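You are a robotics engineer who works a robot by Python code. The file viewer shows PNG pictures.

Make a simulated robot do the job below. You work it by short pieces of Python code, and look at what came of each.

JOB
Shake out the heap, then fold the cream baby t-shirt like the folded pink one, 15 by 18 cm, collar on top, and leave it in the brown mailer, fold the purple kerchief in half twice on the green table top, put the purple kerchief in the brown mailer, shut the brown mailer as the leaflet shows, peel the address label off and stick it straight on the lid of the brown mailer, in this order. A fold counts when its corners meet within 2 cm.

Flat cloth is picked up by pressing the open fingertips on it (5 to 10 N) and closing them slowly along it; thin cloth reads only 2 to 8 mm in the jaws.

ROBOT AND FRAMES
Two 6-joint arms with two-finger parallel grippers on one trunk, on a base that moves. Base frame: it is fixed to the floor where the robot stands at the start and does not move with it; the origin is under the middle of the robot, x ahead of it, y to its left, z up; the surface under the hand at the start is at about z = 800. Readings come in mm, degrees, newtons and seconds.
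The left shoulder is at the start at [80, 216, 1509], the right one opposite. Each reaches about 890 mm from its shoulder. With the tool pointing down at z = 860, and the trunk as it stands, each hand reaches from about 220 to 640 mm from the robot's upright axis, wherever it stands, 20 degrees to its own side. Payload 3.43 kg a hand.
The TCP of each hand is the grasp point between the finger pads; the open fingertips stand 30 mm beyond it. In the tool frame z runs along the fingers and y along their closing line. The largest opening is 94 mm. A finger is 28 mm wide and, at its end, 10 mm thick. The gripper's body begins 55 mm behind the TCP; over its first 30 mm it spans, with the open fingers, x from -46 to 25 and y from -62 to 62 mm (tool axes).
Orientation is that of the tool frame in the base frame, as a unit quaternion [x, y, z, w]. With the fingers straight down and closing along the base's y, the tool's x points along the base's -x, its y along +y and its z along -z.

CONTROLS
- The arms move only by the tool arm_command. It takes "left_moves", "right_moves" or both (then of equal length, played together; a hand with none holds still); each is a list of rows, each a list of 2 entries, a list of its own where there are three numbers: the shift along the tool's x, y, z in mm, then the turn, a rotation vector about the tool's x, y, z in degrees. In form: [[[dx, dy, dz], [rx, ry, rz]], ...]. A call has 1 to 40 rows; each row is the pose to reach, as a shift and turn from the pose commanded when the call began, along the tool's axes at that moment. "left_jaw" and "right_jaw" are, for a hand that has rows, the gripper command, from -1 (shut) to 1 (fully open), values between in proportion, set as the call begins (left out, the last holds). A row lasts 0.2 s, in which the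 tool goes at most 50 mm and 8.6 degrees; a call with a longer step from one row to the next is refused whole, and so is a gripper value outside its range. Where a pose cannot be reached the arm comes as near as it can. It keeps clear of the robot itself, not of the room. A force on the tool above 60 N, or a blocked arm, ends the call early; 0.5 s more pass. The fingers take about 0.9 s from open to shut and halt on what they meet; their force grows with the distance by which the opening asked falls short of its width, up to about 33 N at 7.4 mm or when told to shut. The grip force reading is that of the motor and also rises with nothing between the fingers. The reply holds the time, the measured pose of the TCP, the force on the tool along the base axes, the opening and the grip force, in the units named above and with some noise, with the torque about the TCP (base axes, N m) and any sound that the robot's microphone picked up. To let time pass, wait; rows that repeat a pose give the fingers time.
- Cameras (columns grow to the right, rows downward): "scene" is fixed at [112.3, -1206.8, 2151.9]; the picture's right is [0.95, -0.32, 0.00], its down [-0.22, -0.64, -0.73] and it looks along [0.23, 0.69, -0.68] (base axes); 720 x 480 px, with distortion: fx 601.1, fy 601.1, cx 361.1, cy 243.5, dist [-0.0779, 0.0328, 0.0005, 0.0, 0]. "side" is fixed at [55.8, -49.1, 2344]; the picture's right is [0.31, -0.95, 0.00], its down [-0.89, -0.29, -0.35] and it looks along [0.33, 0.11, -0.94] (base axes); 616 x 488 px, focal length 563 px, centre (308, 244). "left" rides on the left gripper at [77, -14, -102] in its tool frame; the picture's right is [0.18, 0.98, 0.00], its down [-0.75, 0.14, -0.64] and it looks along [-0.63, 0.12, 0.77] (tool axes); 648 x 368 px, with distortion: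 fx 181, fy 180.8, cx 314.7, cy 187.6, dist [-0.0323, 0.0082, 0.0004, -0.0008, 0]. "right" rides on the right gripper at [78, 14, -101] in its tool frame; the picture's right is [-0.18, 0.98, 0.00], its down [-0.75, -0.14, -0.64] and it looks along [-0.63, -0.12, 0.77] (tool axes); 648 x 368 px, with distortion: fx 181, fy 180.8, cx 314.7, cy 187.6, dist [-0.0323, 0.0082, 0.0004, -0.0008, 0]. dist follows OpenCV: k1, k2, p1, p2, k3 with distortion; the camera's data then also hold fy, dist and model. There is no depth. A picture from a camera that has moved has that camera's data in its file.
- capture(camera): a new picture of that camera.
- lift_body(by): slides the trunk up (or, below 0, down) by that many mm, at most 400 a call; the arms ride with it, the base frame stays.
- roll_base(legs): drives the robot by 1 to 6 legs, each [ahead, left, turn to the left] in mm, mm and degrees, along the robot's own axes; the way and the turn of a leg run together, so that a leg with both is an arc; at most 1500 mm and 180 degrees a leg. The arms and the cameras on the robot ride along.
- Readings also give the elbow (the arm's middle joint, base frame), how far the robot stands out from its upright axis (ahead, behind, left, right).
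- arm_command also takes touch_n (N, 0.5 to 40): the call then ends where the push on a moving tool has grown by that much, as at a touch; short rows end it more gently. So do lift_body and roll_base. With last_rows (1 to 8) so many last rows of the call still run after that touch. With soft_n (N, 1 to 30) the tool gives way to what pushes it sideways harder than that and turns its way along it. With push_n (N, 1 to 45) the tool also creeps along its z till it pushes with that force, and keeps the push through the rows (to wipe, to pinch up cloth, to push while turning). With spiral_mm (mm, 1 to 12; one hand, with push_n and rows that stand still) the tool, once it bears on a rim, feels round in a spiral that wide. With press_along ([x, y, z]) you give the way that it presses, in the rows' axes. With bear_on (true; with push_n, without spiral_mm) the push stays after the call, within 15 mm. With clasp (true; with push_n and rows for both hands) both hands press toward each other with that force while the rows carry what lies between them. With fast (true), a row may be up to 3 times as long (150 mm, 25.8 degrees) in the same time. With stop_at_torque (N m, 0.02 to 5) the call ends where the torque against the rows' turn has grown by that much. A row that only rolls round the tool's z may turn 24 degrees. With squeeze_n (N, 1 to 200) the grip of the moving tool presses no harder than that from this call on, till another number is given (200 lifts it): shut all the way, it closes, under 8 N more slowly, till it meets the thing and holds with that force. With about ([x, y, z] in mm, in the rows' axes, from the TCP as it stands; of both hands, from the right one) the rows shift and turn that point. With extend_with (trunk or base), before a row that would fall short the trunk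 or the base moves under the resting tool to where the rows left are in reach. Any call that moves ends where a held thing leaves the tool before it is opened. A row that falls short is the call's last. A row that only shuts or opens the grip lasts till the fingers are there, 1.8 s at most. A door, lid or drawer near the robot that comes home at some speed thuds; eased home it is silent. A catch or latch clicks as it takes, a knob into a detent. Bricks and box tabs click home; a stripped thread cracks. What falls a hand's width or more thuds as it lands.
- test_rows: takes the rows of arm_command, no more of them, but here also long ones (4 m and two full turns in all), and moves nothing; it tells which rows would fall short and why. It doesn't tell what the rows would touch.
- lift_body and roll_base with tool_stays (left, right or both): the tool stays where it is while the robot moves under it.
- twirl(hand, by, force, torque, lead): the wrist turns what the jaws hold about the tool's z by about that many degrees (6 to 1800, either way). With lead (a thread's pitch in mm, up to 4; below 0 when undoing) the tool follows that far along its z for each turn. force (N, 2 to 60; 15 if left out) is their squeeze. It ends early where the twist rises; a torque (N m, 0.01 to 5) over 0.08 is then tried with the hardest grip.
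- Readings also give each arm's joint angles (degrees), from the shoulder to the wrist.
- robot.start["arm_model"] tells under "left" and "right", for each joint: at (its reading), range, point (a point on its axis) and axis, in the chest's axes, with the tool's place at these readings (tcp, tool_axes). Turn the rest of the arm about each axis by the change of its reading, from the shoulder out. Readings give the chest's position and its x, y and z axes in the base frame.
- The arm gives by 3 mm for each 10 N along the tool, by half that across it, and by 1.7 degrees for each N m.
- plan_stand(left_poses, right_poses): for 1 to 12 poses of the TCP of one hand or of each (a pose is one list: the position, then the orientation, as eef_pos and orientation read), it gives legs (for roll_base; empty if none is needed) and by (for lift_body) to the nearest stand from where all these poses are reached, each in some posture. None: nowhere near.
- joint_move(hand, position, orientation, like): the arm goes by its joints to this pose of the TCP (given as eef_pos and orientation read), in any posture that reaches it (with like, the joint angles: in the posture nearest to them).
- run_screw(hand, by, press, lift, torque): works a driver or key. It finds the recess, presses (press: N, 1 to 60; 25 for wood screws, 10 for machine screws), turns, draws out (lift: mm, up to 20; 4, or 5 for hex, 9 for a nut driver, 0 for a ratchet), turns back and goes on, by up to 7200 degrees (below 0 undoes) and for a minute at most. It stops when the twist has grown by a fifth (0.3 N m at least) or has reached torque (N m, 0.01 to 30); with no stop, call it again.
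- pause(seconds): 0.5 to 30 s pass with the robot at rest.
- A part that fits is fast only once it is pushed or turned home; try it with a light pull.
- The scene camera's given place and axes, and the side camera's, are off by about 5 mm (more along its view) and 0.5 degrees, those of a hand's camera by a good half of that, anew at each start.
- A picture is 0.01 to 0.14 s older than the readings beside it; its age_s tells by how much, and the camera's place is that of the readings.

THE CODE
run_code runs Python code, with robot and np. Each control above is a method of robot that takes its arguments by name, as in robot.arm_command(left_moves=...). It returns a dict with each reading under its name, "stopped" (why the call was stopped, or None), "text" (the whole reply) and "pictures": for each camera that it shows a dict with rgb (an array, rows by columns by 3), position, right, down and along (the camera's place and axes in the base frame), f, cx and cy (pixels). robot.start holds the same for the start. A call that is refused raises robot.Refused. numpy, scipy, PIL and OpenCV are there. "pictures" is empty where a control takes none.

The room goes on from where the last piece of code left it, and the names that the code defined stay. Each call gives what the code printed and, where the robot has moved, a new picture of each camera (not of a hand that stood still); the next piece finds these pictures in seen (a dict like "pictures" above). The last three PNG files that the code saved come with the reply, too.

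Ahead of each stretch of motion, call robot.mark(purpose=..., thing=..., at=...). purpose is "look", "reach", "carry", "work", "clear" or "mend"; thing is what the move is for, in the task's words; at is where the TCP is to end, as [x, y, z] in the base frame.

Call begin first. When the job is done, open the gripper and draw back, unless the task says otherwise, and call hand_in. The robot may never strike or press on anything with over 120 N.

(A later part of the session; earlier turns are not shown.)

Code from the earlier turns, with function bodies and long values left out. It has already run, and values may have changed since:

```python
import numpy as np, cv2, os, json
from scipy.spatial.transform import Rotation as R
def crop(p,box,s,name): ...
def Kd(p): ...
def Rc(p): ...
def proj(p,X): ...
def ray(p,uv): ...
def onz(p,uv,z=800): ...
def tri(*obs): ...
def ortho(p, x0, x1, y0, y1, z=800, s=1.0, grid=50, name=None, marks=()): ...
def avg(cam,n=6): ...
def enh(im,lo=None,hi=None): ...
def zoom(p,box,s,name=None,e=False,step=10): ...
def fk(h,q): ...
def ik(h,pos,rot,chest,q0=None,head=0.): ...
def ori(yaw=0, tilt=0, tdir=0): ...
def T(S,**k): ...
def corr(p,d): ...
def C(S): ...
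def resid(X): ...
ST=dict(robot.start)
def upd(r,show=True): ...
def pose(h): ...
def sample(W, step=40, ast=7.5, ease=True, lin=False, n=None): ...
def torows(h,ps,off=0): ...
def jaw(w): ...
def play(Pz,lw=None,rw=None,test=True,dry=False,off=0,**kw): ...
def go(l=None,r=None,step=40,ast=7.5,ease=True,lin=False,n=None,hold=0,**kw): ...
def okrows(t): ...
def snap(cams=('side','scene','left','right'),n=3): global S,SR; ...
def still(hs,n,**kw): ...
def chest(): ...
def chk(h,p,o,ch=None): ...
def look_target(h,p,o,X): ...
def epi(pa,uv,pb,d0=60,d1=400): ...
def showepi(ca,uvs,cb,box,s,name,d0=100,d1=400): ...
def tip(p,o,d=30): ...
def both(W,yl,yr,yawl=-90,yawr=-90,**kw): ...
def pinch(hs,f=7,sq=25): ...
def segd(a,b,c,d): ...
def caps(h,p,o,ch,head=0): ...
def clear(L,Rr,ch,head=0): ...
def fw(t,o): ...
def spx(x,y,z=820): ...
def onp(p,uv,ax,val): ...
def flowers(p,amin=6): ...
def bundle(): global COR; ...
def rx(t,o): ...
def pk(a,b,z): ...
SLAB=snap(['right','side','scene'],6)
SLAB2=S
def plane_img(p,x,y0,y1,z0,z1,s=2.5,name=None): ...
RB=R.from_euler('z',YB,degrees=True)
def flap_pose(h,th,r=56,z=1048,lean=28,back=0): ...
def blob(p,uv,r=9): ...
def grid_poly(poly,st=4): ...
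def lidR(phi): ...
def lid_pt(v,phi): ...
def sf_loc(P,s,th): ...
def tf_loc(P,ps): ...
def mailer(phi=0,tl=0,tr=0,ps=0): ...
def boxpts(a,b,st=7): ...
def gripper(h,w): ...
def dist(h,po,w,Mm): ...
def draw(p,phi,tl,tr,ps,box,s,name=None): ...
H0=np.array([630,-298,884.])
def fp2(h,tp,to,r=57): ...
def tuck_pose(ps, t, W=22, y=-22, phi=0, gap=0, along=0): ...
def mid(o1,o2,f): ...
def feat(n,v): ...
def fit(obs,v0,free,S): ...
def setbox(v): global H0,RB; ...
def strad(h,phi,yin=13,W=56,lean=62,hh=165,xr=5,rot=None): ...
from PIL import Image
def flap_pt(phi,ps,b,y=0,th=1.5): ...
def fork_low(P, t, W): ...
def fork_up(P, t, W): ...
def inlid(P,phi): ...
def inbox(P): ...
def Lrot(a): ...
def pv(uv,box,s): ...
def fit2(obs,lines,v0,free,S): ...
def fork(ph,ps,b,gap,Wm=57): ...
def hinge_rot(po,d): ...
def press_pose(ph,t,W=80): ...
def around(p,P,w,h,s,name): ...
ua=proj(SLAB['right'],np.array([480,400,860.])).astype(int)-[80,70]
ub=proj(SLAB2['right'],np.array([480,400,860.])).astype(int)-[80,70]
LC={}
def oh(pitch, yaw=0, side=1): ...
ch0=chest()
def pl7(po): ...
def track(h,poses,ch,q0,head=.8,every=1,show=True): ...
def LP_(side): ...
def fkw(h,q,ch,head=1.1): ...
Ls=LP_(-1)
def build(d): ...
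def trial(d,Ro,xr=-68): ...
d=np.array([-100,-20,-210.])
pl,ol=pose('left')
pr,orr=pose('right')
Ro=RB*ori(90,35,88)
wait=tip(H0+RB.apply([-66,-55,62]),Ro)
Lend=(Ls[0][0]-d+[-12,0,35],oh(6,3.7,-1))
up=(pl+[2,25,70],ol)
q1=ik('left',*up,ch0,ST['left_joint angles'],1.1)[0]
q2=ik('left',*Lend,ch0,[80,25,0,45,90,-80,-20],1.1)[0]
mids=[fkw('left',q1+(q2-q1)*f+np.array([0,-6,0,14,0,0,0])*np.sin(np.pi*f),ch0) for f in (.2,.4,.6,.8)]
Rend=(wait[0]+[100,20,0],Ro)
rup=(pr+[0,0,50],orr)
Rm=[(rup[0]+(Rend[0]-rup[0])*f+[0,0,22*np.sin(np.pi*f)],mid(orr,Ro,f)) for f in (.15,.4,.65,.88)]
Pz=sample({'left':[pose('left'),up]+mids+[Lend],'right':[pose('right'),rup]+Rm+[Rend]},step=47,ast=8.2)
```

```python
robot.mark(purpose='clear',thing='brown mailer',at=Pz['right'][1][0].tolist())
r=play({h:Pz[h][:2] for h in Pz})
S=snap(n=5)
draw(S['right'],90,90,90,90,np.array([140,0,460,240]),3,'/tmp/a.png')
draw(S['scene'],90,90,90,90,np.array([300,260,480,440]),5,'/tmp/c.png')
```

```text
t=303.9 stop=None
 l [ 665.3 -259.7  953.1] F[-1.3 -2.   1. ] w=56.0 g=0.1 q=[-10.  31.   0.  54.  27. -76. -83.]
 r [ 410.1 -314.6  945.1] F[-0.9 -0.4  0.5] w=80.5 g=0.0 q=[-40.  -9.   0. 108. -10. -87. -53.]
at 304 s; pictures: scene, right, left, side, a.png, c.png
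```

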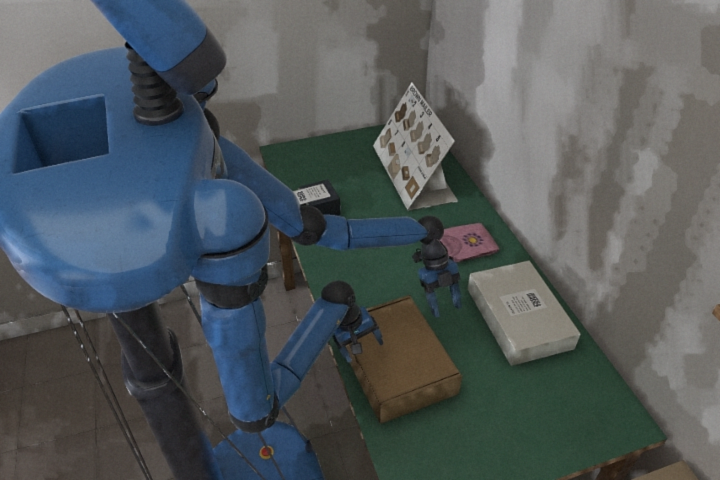

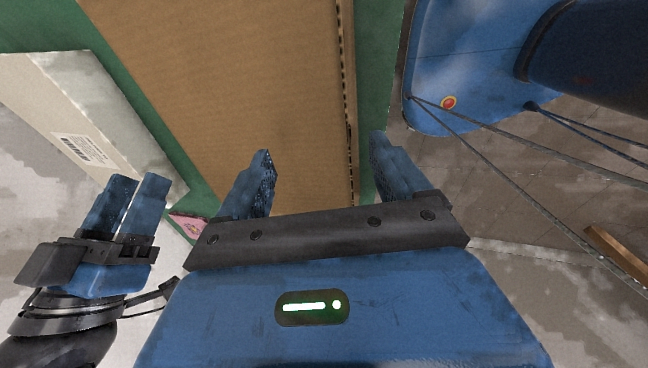

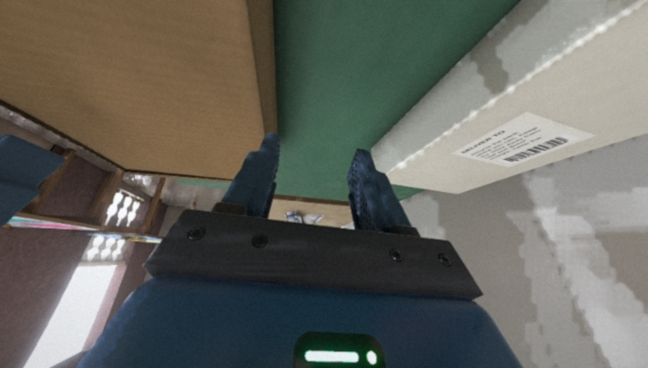

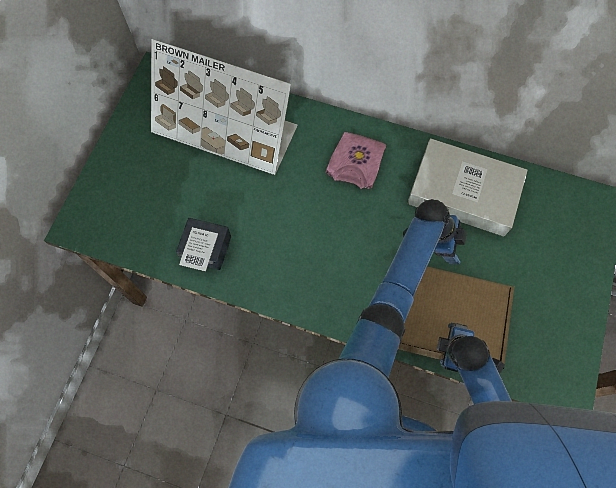

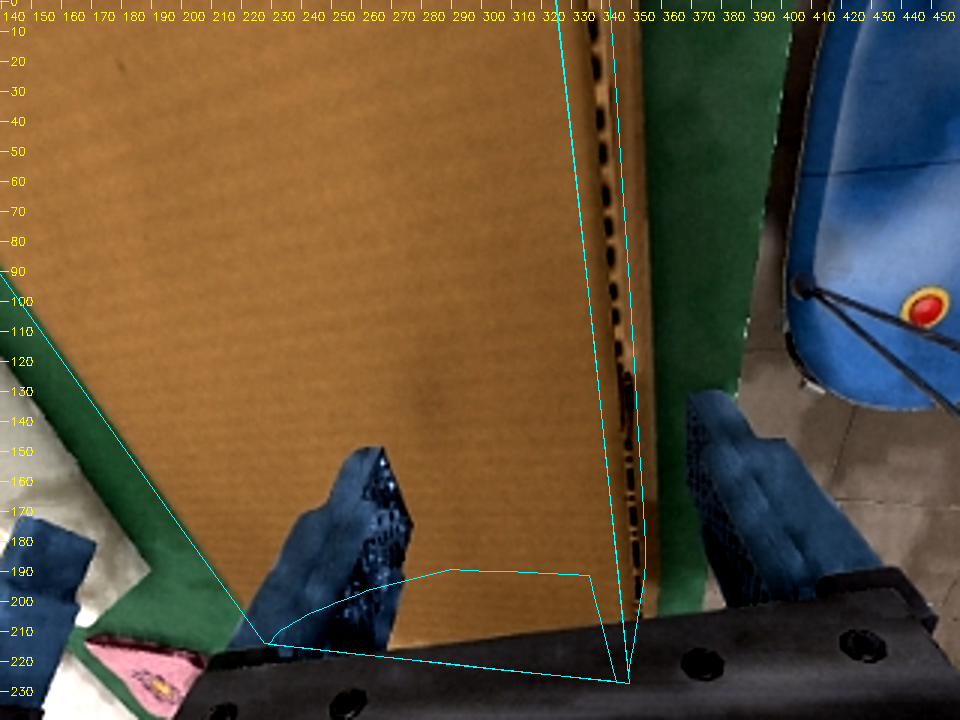

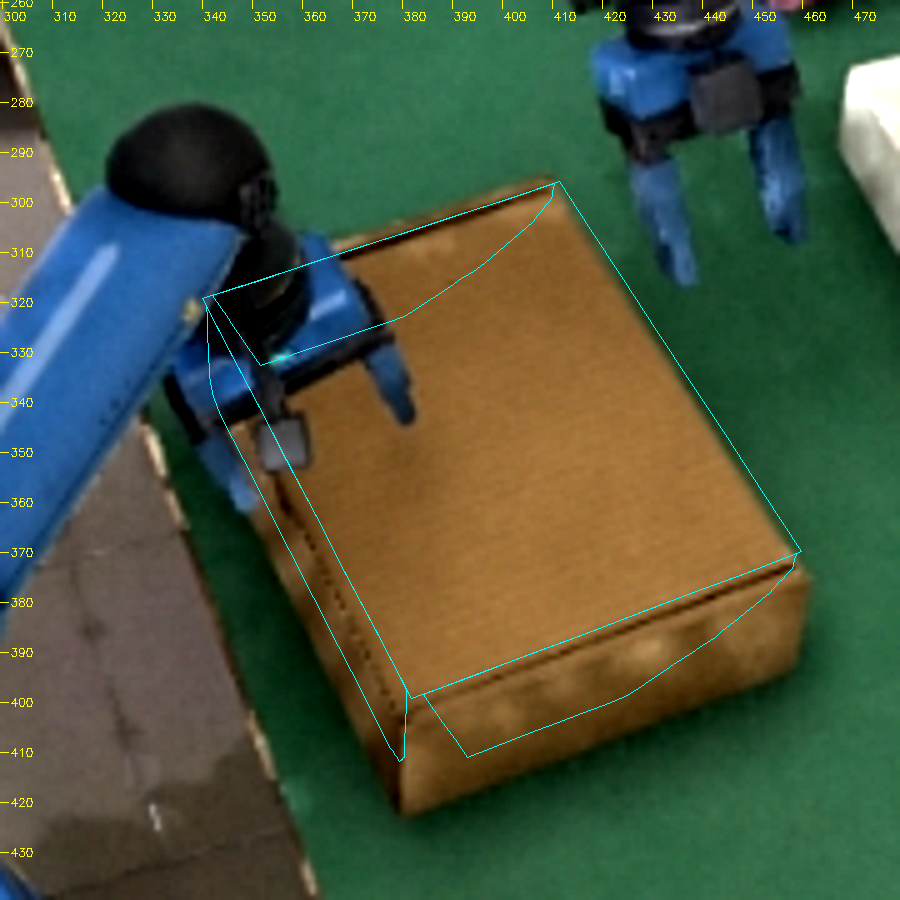

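```python
robot.mark(purpose='reach',thing='address label',at=Ls[0][0].tolist())
r=play({h:Pz[h][2:] for h in Pz},lw=32,rw=30)
assert not r['stopped']
r=upd(robot.roll_base(legs=[[-100,-18,0]])); print(r['text'].split('robot x')[1][:140])
assert not r['stopped']
r=upd(robot.lift_body(by=-210,tool_stays='right')); print(r['text'].split('robot x')[1][:140])
S=snap(n=5)
zoom(S['left'],(160,0,480,240),3,'/tmp/a.png',True)
```

```text
t=308.5 stop=None
 l [ 447.3  413.2 1119. ] F[-3.3  0.2  0.6] w=32.2 g=0.1 q=[ 74.  24.   0.  66.  84. -72.   3.]
 r [ 662.5 -357.   971.9] F[-2.1  0.1 -0.3] w=30.1 g=0.1 q=[ -3.  33.   0.  52.  35. -85. -93.]
t=310.3 stop=None
 l [ 340.4  392.8 1120.4] F[-2.7 -1.6  1.6] w=32.2 g=0.0 q=[ 74.  24.   0.  66.  83. -72.   3.]
 r [ 558.1 -375.8  973.6] F[-3.1  0.2 -0.9] w=30.1 g=0.1 q=[ -3.  33.   0.  52.  35. -85. -93.]
, y, heading: [-59.8, -320.5, 1.2]
stands out: [660.0, 390.0, 750.0, 360.0]
chest position: [-62.2, -322.9, 1488.8]
chest axes: [[0.9997, 0.
t=313.9 stop=None
 l [343.7 393.  909.2] F[-3.3 -1.1  2.5] w=32.2 g=0.0 q=[ 74.  24.   0.  67.  83. -72.   3.]
 r [ 561.1 -375.1  972.4] F[-2.5  0.2 -1. ] w=30.1 g=0.1 q=[  -3.   37.    0.   83.   38. -113.  -72.]
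, y, heading: [-59.7, -320.5, 1.2]
stands out: [670.0, 390.0, 750.0, 360.0]
chest position: [-58.1, -322.0, 1279.4]
chest axes: [[0.9998, 0.
at 314 s; pictures: scene, right, left, side, a.png
```

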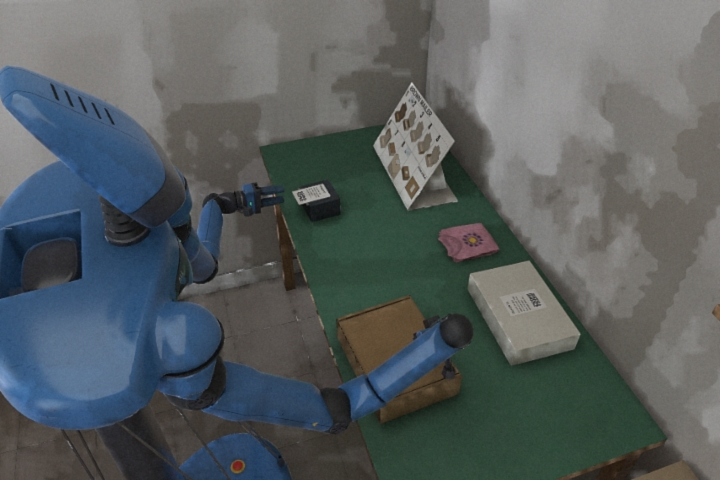

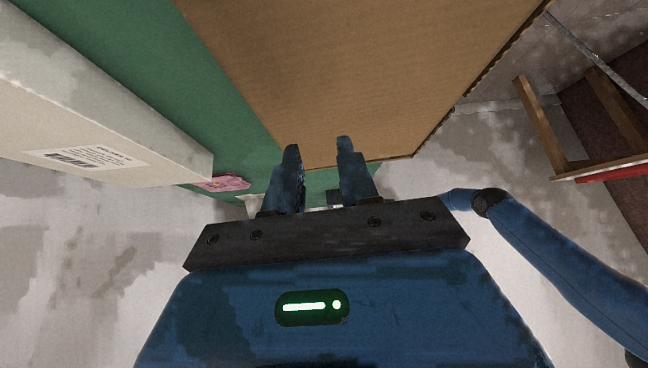

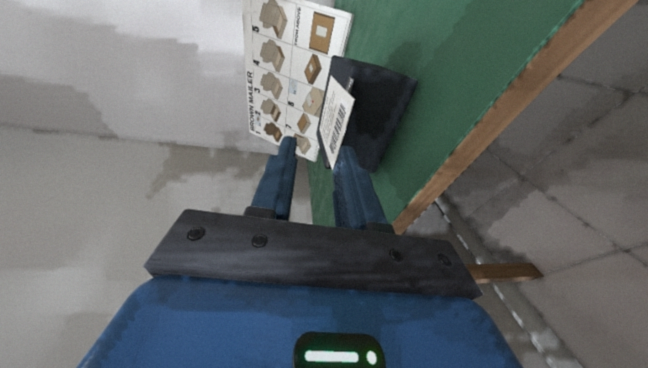

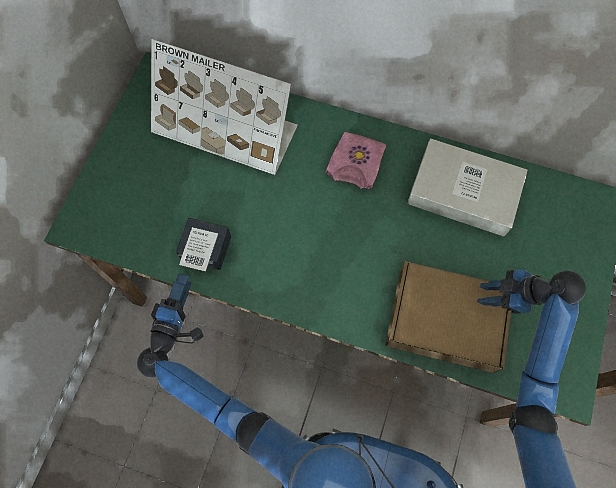

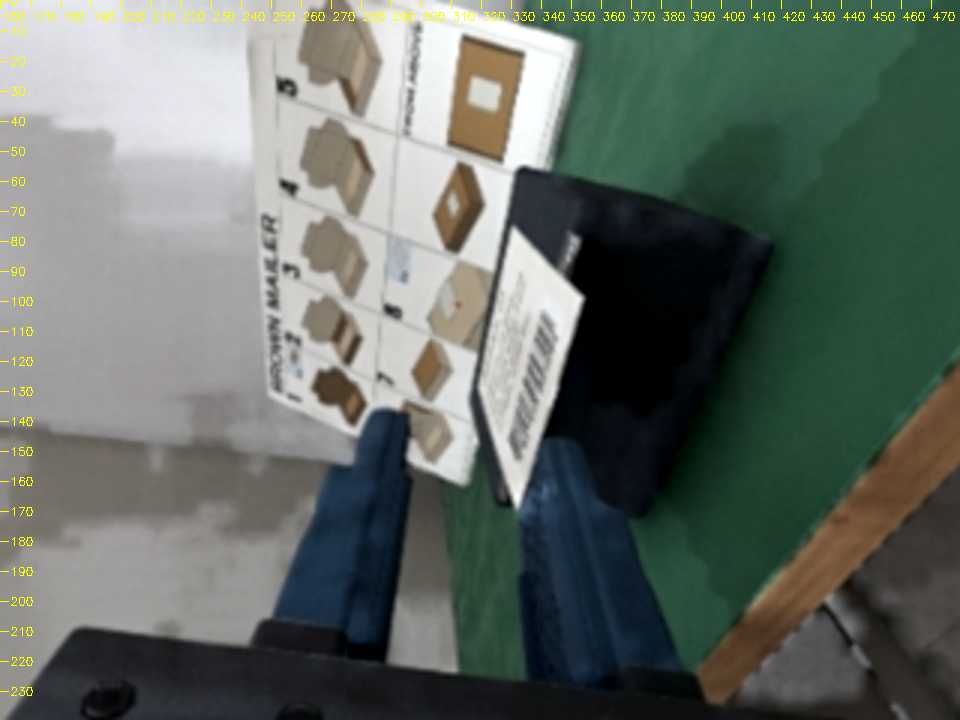

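```python
S=snap(n=8); SPRE=S
bl=(300,65,370,180)
a=zoom(S['left'],bl,8,None,True)
b=zoom(S['side'],(170,210,240,325),8,None,True)
Image.fromarray(np.hstack([a,b])).save('/tmp/a.png')
zoom(S['side'],(375,250,525,385),7,'/tmp/b.png',True)
for n in LC: print(n,proj(S['left'],LC[n][0]).round(1),proj(S['side'],LC[n][0]).round(1))
```

```text
nearR [358.5 100.5] [205. 271.]
nearL [333.1 170.5] [178.6 264.2]
farR [331.4  74.3] [217.9 232.9]
farL [318.9 127.8] [192.  226.7]
lipR [341.5  70.4] [212.9 262.1]
lipL [325.5 163.9] [178.5 254.7]
at 314 s; pictures: a.png, b.png
```

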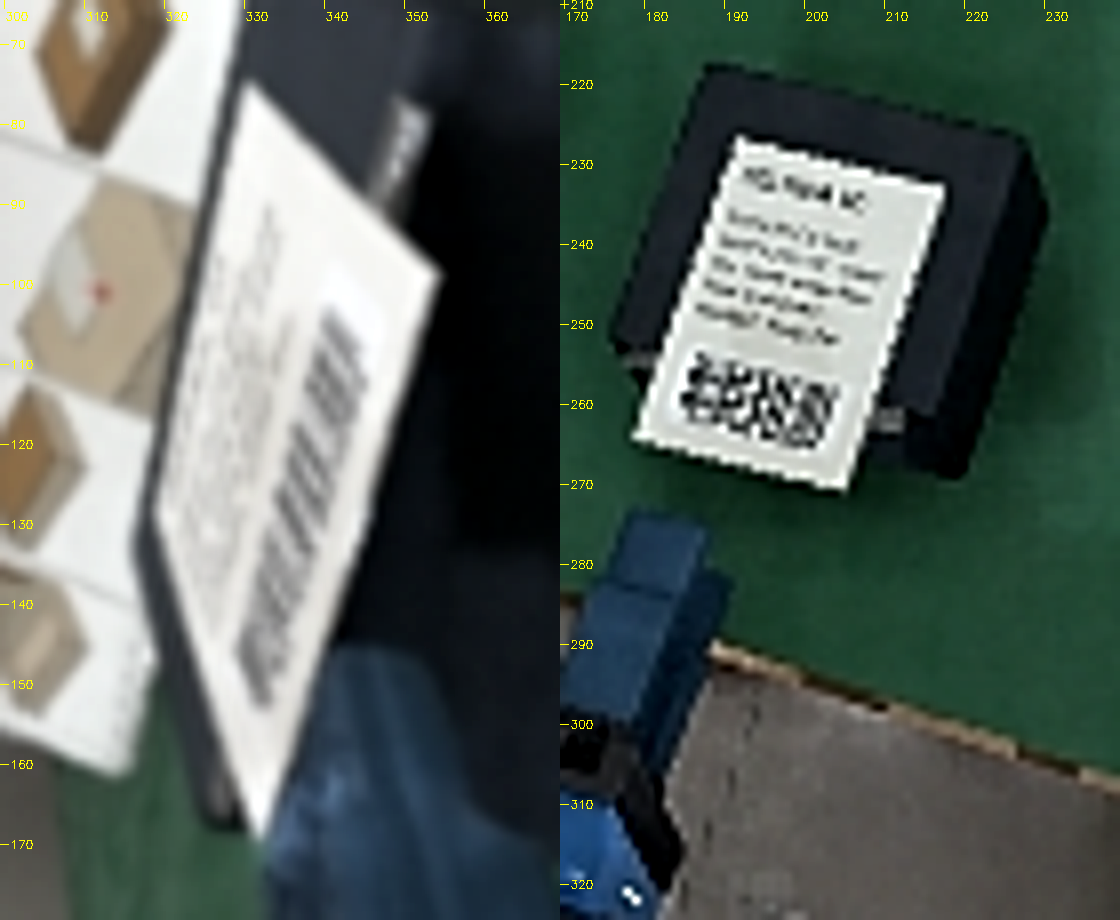

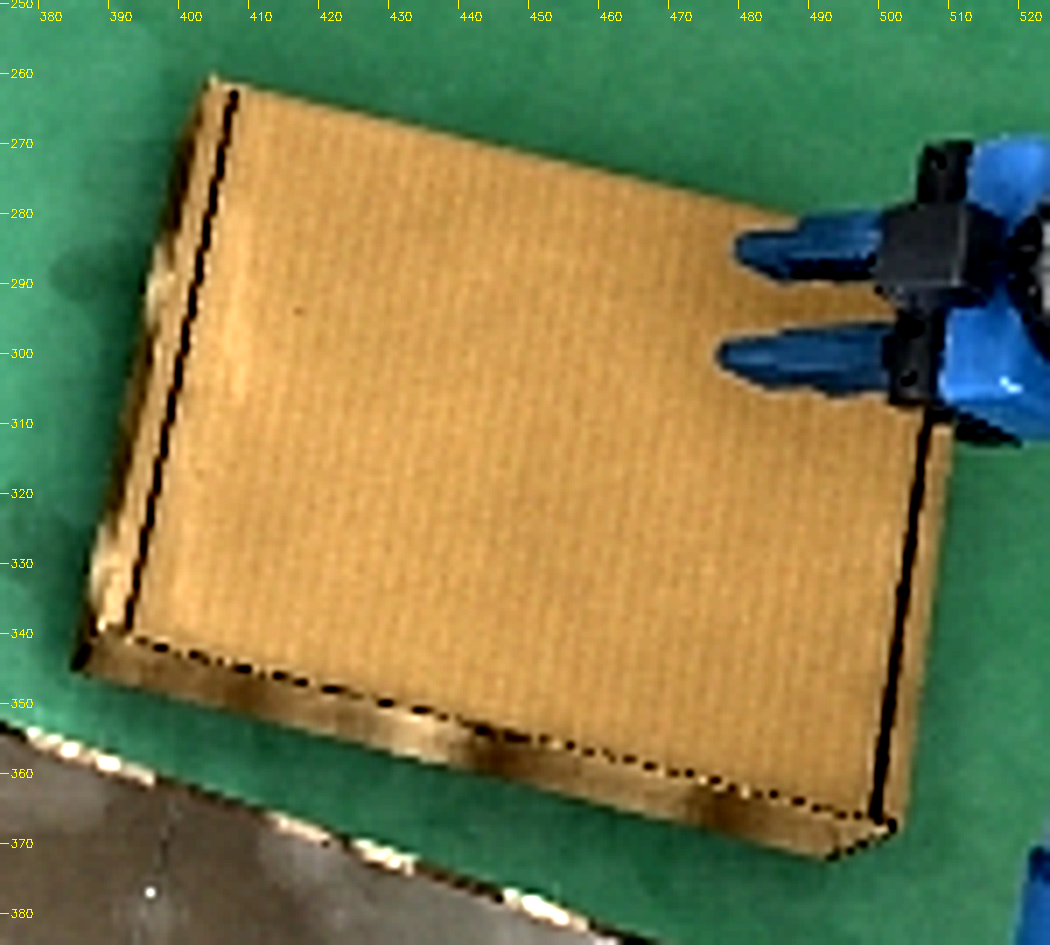

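```python
SS={'a':SLAB['right'],'b':SLAB2['right'],'left':S['left'],'side':S['side']}
bs=(170,210)
LC2={}
for n,a,b,l,s_ in (('nearR',(873,294),(779,280),(443,275),(848-560,492)),('nearL',(792,620),(724,562),(261,846),(631-560,437)),('farR',(251,312),(297,324),(247,79),(946-560,186)),('farL',None,(311,562),(155,512),(737-560,136)),('lipR',(725,240),(666,241),(430,112),(903-560,433))):
    kw={'b':pv(b,ub,6),'left':pv(l,bl,8),'side':pv(s_,bs,8)}
    if a: kw['a']=pv(a,ua,6)
    LC2[n]=T(SS,**kw)[0]; print(n,T(SS,**kw),T(SS,left=kw['left'],side=kw['side']))
nr,nl,fr,fl=[LC2[k] for k in('nearR','nearL','farR','farL')]
ax_=(fr+fl-nr-nl)/2; print('len',np.linalg.norm(ax_),'yaw',np.degrees(np.arctan2(ax_[1],ax_[0])),'w',np.linalg.norm(nl-nr),np.linalg.norm(fl-fr),np.degrees(np.arctan2(nr[0]-nl[0],nl[1]-nr[1])))
u=ax_/np.linalg.norm(ax_); print('lip from near edge',(LC2['lipR']-nr)@u)
bb=(375,250)
for nm,uv in (('RL',(235,86)),('FL',(127,636)),('FR',(876,823)),('Rr',(935,410)),('rear',(780,213))): print(nm,inbox(onz(S['side'],pv(uv,bb,7),883)).round(1))
```

```text
nearR (array([417.2, 358. , 873.3]), [0.3, 0.9, 0.4, 0.7]) (array([416.3, 357.7, 873.9]), [0.9, 0.3])
nearL (array([412.2, 434.2, 874.4]), [0.5, 0.6, 0.3, 0.3]) (array([411.6, 434.4, 875.1]), [0.2, 0.1])
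farR (array([531. , 365.1, 875.9]), [0.4, 0.4, 0.1, 0.1]) (array([531. , 365.4, 876.1]), [0.1, 0.1])
farL (array([525.7, 441.3, 876.3]), [0.4, 0.2, 0.2]) (array([525.7, 441.6, 876.6]), [0.0, 0.0])
lipR (array([442.6, 348.3, 872.2]), [0.4, 0.3, 0.3, 1.0]) (array([442.5, 347.9, 872. ]), [0.7, 0.2])
len 113.89378824150157 yaw 3.574765057563831 w 76.37178798483114 76.38514253439602 3.754183797379068
lip from near edge 24.71921466015579
RL [ -3.  138.5  -1. ]
FL [-225.2  139.1   -1. ]
FR [-227.2 -139.9   -1. ]
Rr [ -67.3 -142.6   -1. ]
rear [ -3.6 -75.2  -1. ]
at 314 s; pictures: none, as the robot has not moved
```

```python
LN=(nr+nl)/2; LF=(fr+fl)/2; LY=3.65; uL=np.array([np.cos(np.radians(LY)),np.sin(np.radians(LY)),0])
og=oh(0,LY,-1)
G0=tip(np.r_[(LN+18*uL)[:2],875.0],og)
robot.mark(purpose='reach',thing='address label',at=G0[0].tolist())
r=go(l=[(G0[0]-38*uL+[0,0,7],oh(1.5,LY,-1)),(G0[0]-20*uL+[0,0,.5],og),G0],step=18)
S=snap(n=5)
a=zoom(S['left'],(250,50,390,230),5,None,True); b=zoom(S['scene'],(270,160,350,240),11.25,None,True)
Image.fromarray(np.hstack([a,b])).save('/tmp/a.png')
pl,ol=pose('left'); print(G0[0],pl,[ol.inv().apply(LC2[k]-pl).round(1) for k in('nearR','nearL')],proj(S['left'],np.array([nr,nl,fr,fl])).round(1))
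```

```text
t=315.6 stop=None
 l [402.4 395.8 874.9] F[-5.   0.6  2. ] w=32.2 g=0.0 q=[ 68.  32.   0.  44.  96. -67. -16.]
 r [ 561.  -375.1  971.8] F[-2.6  0.2 -0.8] w=30.1 g=0.1 q=[  -3.   37.    0.   83.   38. -113.  -72.]
[402.72434136 395.33606274 875.        ] [402.4 395.8 874.9] [array([38.6,  1.8, 12.5]), array([-37.7,   0.4,  12.1])] [[329.7 118.3]
 [306.8 208. ]
 [321.1  81.2]
 [308.7 145.2]]
at 316 s; pictures: scene, left, side, a.png
```

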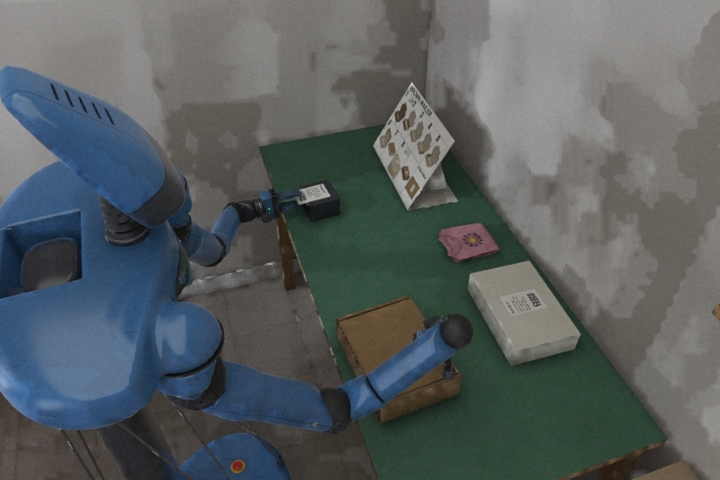

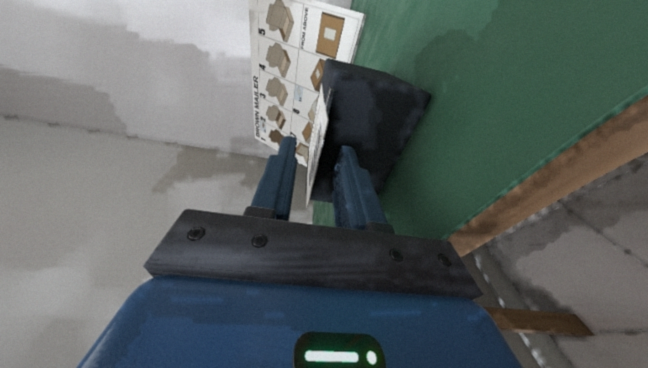

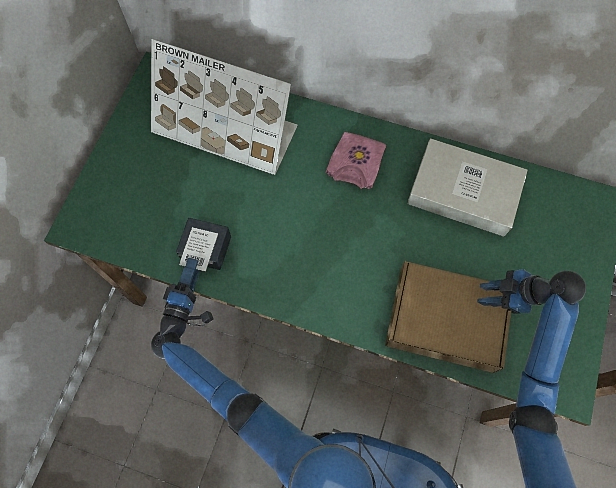

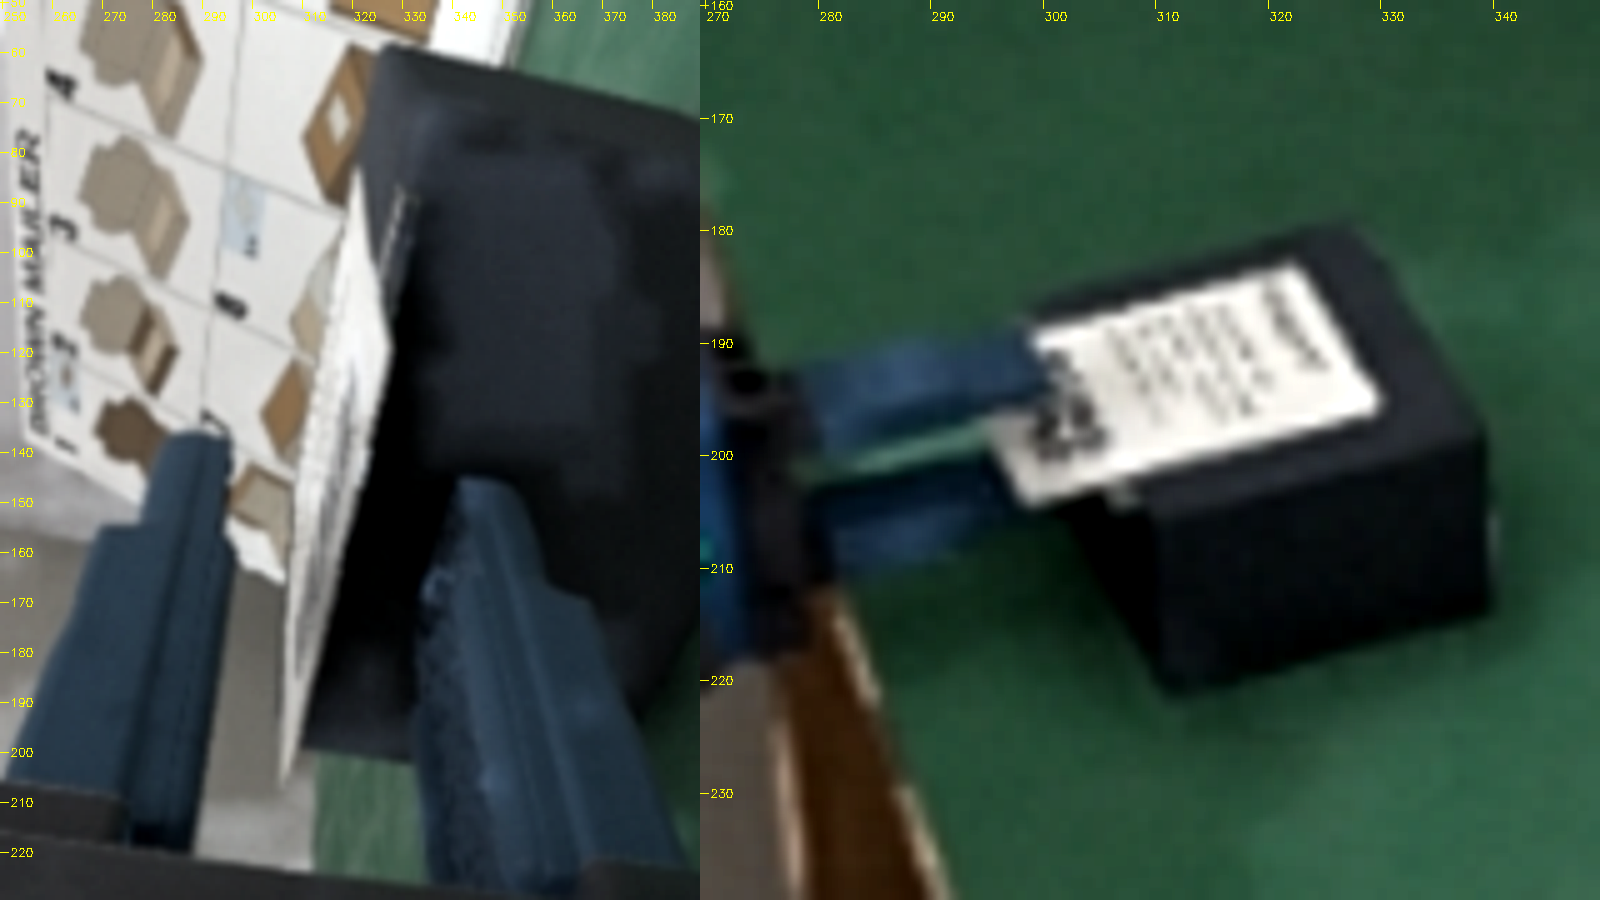

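```python
robot.mark(purpose='work',thing='address label',at=G0[0].tolist())
r=still(['left'],1,lw=0,squeeze_n=25)
print(r['text'][:300])
Ffar=np.r_[LF[:2],875.6]; RL_=95.9
def peel_pose(a,short=0,extra=0):
    t=np.radians(a); P=Ffar-(RL_-short)*np.cos(t)*uL+[0,0,(RL_-short)*np.sin(t)-.6]
    return tip(P,oh(a+extra,LY,-1))
rows=[peel_pose(a,s,e) for a,s,e in ((2,0,1),(5,.3,2),(8,.6,3),(11,.9,4),(14,1.2,4))]
robot.mark(purpose='work',thing='address label',at=rows[-1][0].tolist())
r=play({'left':rows},touch_n=15); print(r['text'][:300])
S=snap(n=5)
a=zoom(S['left'],(250,50,390,230),5,None,True); b=zoom(S['scene'],(270,160,350,240),11.25,None,True)
Image.fromarray(np.hstack([a,b])).save('/tmp/a.png')
```

```text
t=317.0 stop=None
 l [402.8 395.2 875.7] F[-5.  -0.7  5.8] w=0.3 g=19.4 q=[ 68.  32.   0.  43.  97. -67. -16.]
 r [ 560.8 -375.7  971.9] F[-2.7  0.7 -1.8] w=30.1 g=0.1 q=[  -3.   37.    0.   83.   38. -113.  -72.]
time: 317.0
left_eef_pos: [402.8, 395.2, 875.7]
left_orientation: [-0.514, 0.483, -0.487, 0.516]
left_force: [-5.0, -0.7, 5.8]
left_mean force: [-4.25, -0.4, 3.33]
left_torque: [0.12, 0.36, -0.33]
left_gripper_width: 0.3
left_grip_force: 19.4
left_joint angles: [68.3, 31.9, 0.0, 43.2, 96.7, -67.1, -
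t=318.8 stop=None
 l [408.3 396.6 905.8] F[ 0.7 -0.3  2.2] w=0.3 g=18.5 q=[ 67.  29.   0.  66.  68. -68.  14.]
 r [ 561.2 -375.1  971.7] F[-2.4  0.9 -2.2] w=30.1 g=0.0 q=[  -3.   37.    0.   83.   38. -113.  -72.]
time: 318.8
left_eef_pos: [408.3, 396.6, 905.8]
left_orientation: [0.592, -0.554, 0.401, -0.427]
left_force: [0.7, -0.3, 2.2]
left_torque: [0.01, 0.31, 0.02]
left_gripper_width: 0.3
left_grip_force: 18.5
left_joint angles: [66.8, 28.8, 0.0, 66.2, 67.8, -67.5, 13.7]
left_elbow: [94.0, 87.0, 980.0]
ri
at 319 s; pictures: scene, left, side, a.png
```

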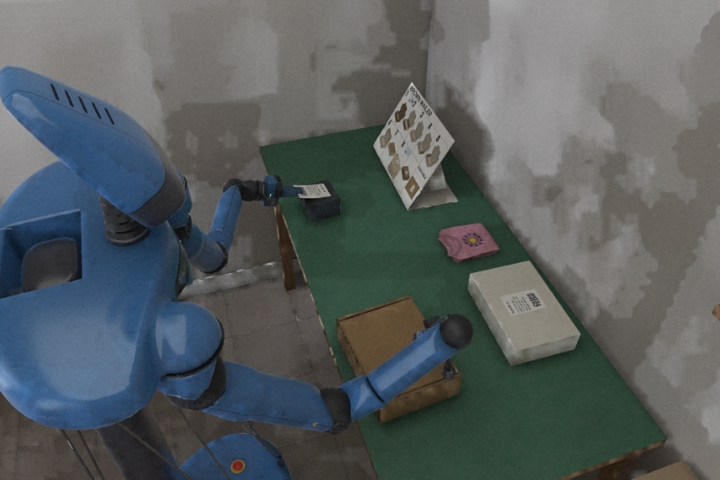

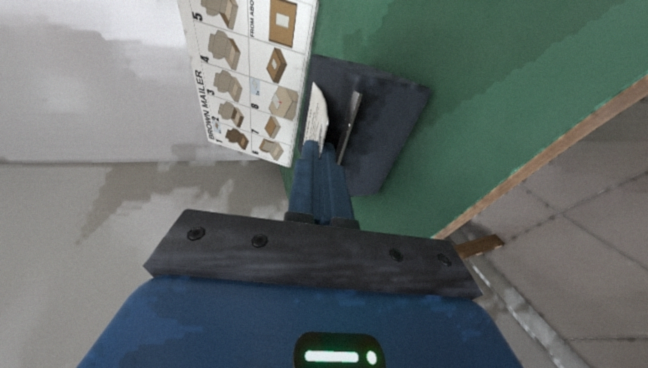

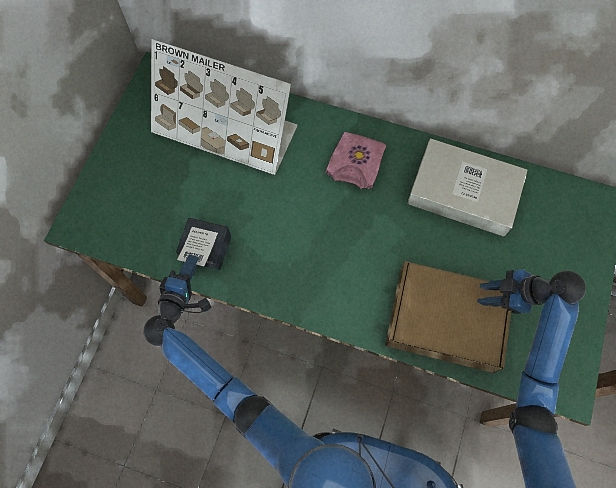

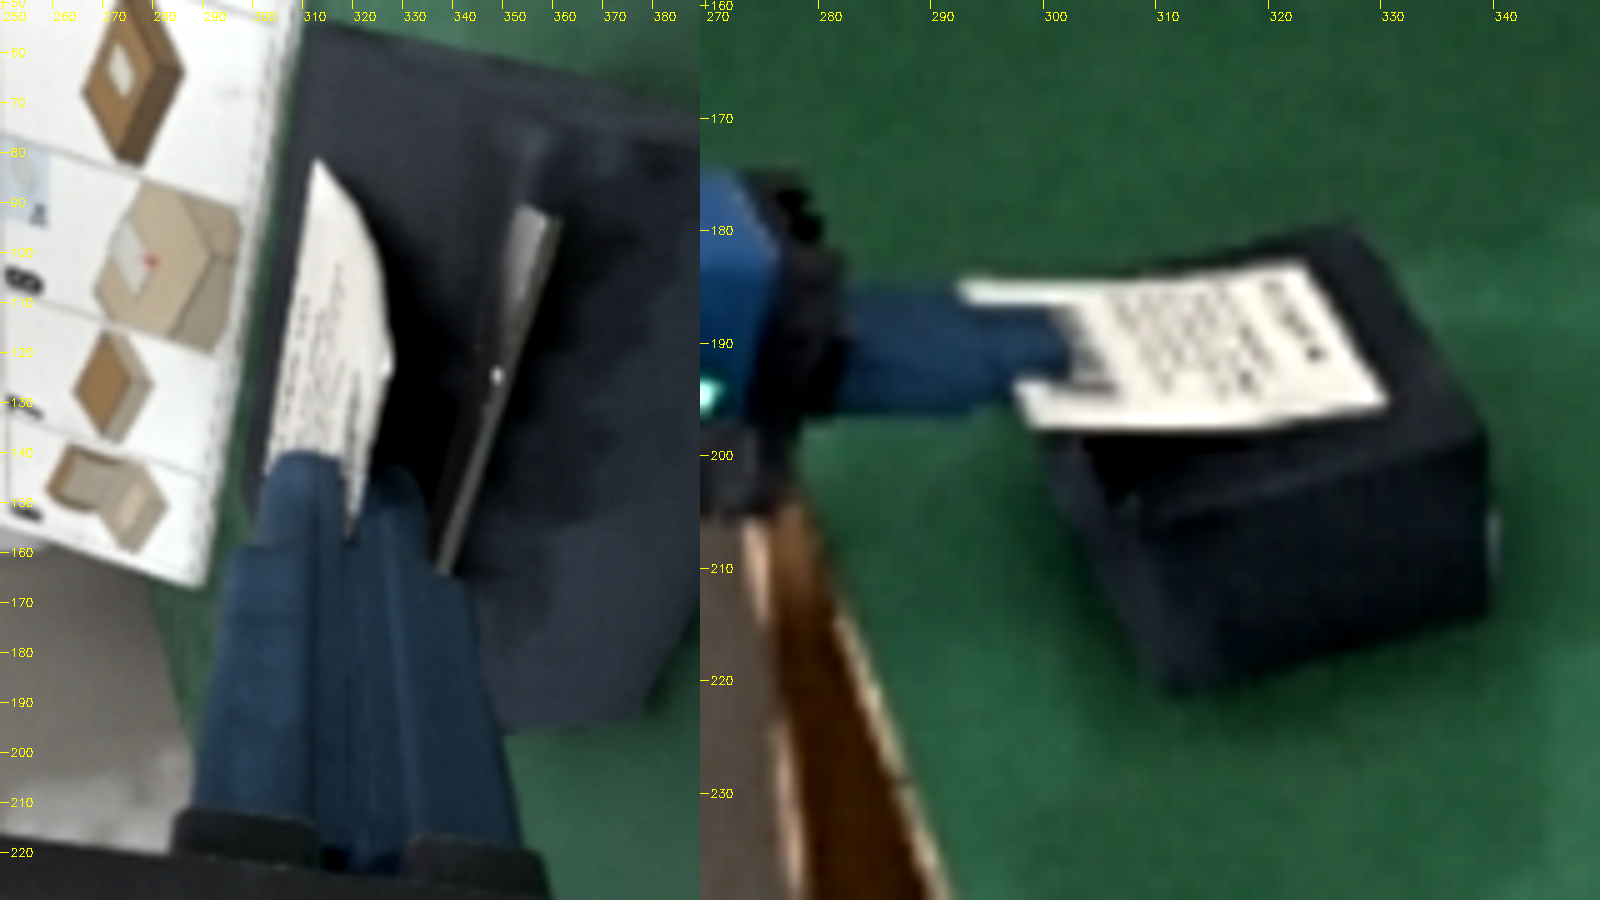

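```python
def pp(x,z,a): return tip(Ffar+x*uL+[0,0,z],oh(a,LY,-1))
W=[pp(-84,38,28),pp(-76,52,34),pp(-70,64,37),pp(-68,82,37)]
robot.mark(purpose='work',thing='address label',at=W[-1][0].tolist())
r=go(l=W,step=9,ast=5,ease=False,touch_n=14); print(r['text'][:200])
S=snap(n=5)
a=zoom(S['left'],(250,50,390,230),5,None,True); b=zoom(S['scene'],(270,150,350,230),11.25,None,True)
Image.fromarray(np.hstack([a,b])).save('/tmp/a.png')
```

```text
t=322.2 stop=None
 l [436.7 396.  975.6] F[-2.2 -1.3  1.3] w=0.3 g=19.2 q=[ 61.  36.   0.  76.  44. -81.  37.]
 r [ 561.2 -375.2  971.6] F[-2.5  0.9 -2.1] w=30.1 g=0.1 q=[  -3.   37.    0.   83.   38. -113.  -72.]
time: 322.2
left_eef_pos: [436.7, 396.0, 975.6]
left_orientation: [0.652, -0.612, 0.304, -0.328]
left_force: [-2.2, -1.3, 1.3]
left_torque: [0.14, -0.03, -0.1]
left_gripper_width: 0.3
left_grip_force:
at 322 s; pictures: scene, left, side, a.png
```

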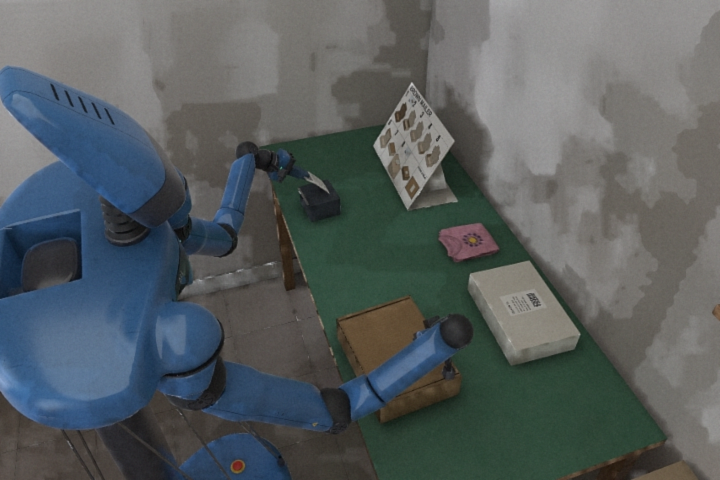

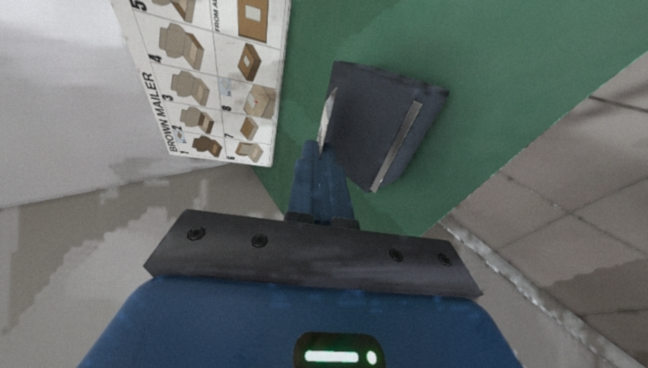

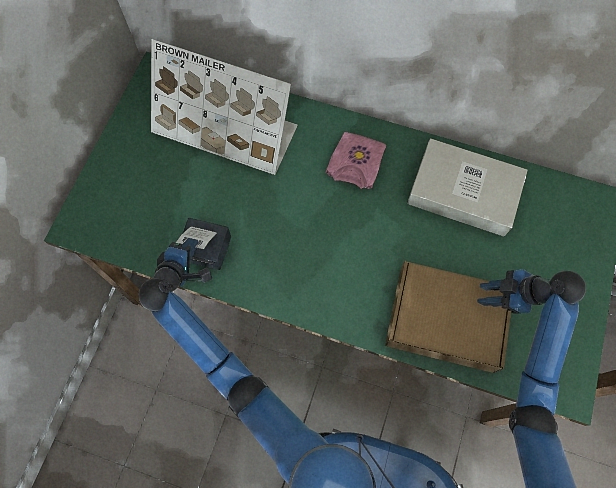

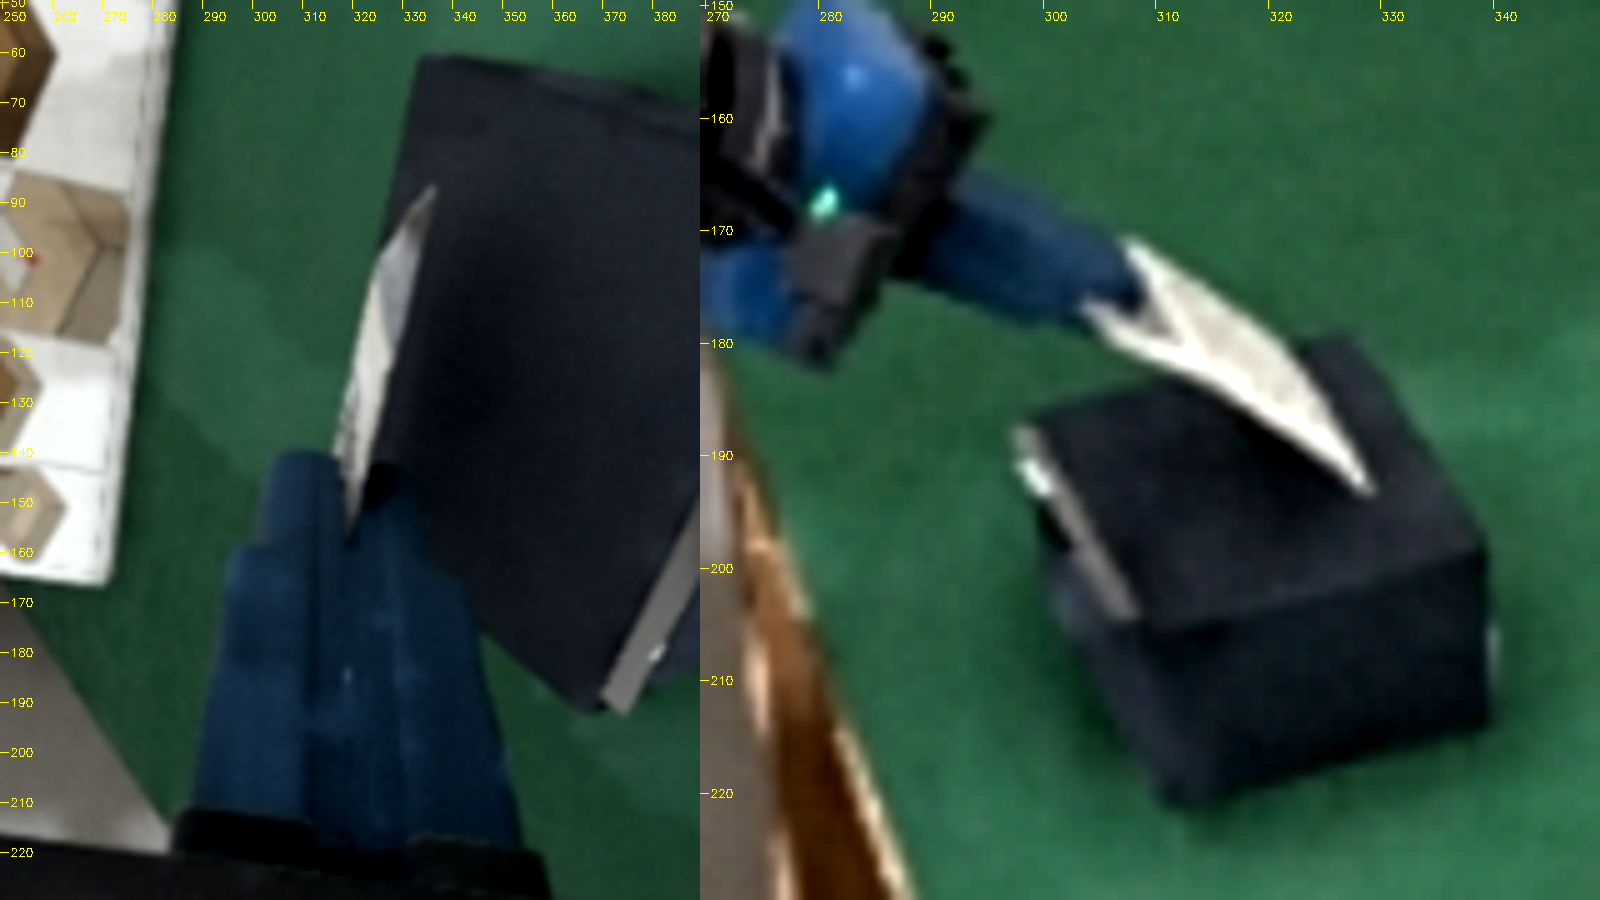

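```python
pl,ol=pose('left')
c=T(S,left=pv((436,186),(250,50),5),scene=pv((1375-700,494),(270,150),11.25)); print(c,ol.inv().apply(c[0]-pl).round(1))
def boxpt(x,y,z): return H0+RB.apply([x,y,z])
BY=3.85; CEN=boxpt(-113,-1,0); uB=np.array([np.cos(np.radians(BY)),np.sin(np.radians(BY)),0]); vB=np.array([-uB[1],uB[0],0])
def lp(back,h,a,dy=0,dyaw=0): return tip(CEN+(57-back)*uB+dy*vB+[0,0,h],oh(a,BY+dyaw,-1))
HOV=lp(86,62,19)
W=[(pl+[3,-40,24],oh(32,3.7,-1)),(np.array([452,130,1000.]),oh(24,3.7,-1)),(np.array([456,-150,990.]),oh(21,3.8,-1)),(HOV[0]+[0,22,12],HOV[1]),HOV]
PL=sample({'left':[pose('left')]+W},step=42,ast=5)
o=track('left',PL['left'],chest(),ST['left_joint angles'],1.2,every=2)
t=play(PL,dry=True)
```

```text
(array([529.6, 365.9, 884.5]), [0.8, 0.3]) [ 36.6  18.3 127.1]
   [438. 380. 988.] [ 61.  34.   0.  81.  45. -82.  39.] 0.0 elb [ 128.  102. 1001.]
   [ 443.  303. 1000.] [ 57.  24.   0.  99.  45. -81.  46.] 0.0 elb [113.  48. 963.]
   [ 448.  223. 1000.] [ 51.  14.   0. 112.  43. -78.  52.] 0.0 elb [ 94.  -8. 937.]
   [ 452.  143. 1000.] [ 42.   5.   0. 122.  38. -72.  58.] 0.0 elb [ 66. -58. 922.]
   [453.  63. 999.] [ 31.  -3.   0. 130.  28. -66.  66.] 0.0 elb [ 33. -95. 916.]
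   [455. -18. 997.] [ 16.  -9.   0. 135.  14. -60.  78.] 0.0 elb [   0. -110.  916.]
   [456. -98. 993.] [ -2. -11.   0. 136.  -6. -57.  95.] 0.0 elb [ -16. -104.  917.]
   [ 456. -178.  988.] [-20. -10.   0. 133. -25. -58. 112.] 0.0 elb [ -5. -97. 916.]
   [ 454. -257.  976.] [-35.  -5.   0. 126. -41. -62. 127.] 0.0 elb [  19. -106.  915.]
   [ 454. -313.  956.] [-43.  -2.   0. 118. -50. -64. 136.] 0.0 elb [  37. -123.  916.]
19 rows every row is in reach
at 322 s; pictures: scene, side
```

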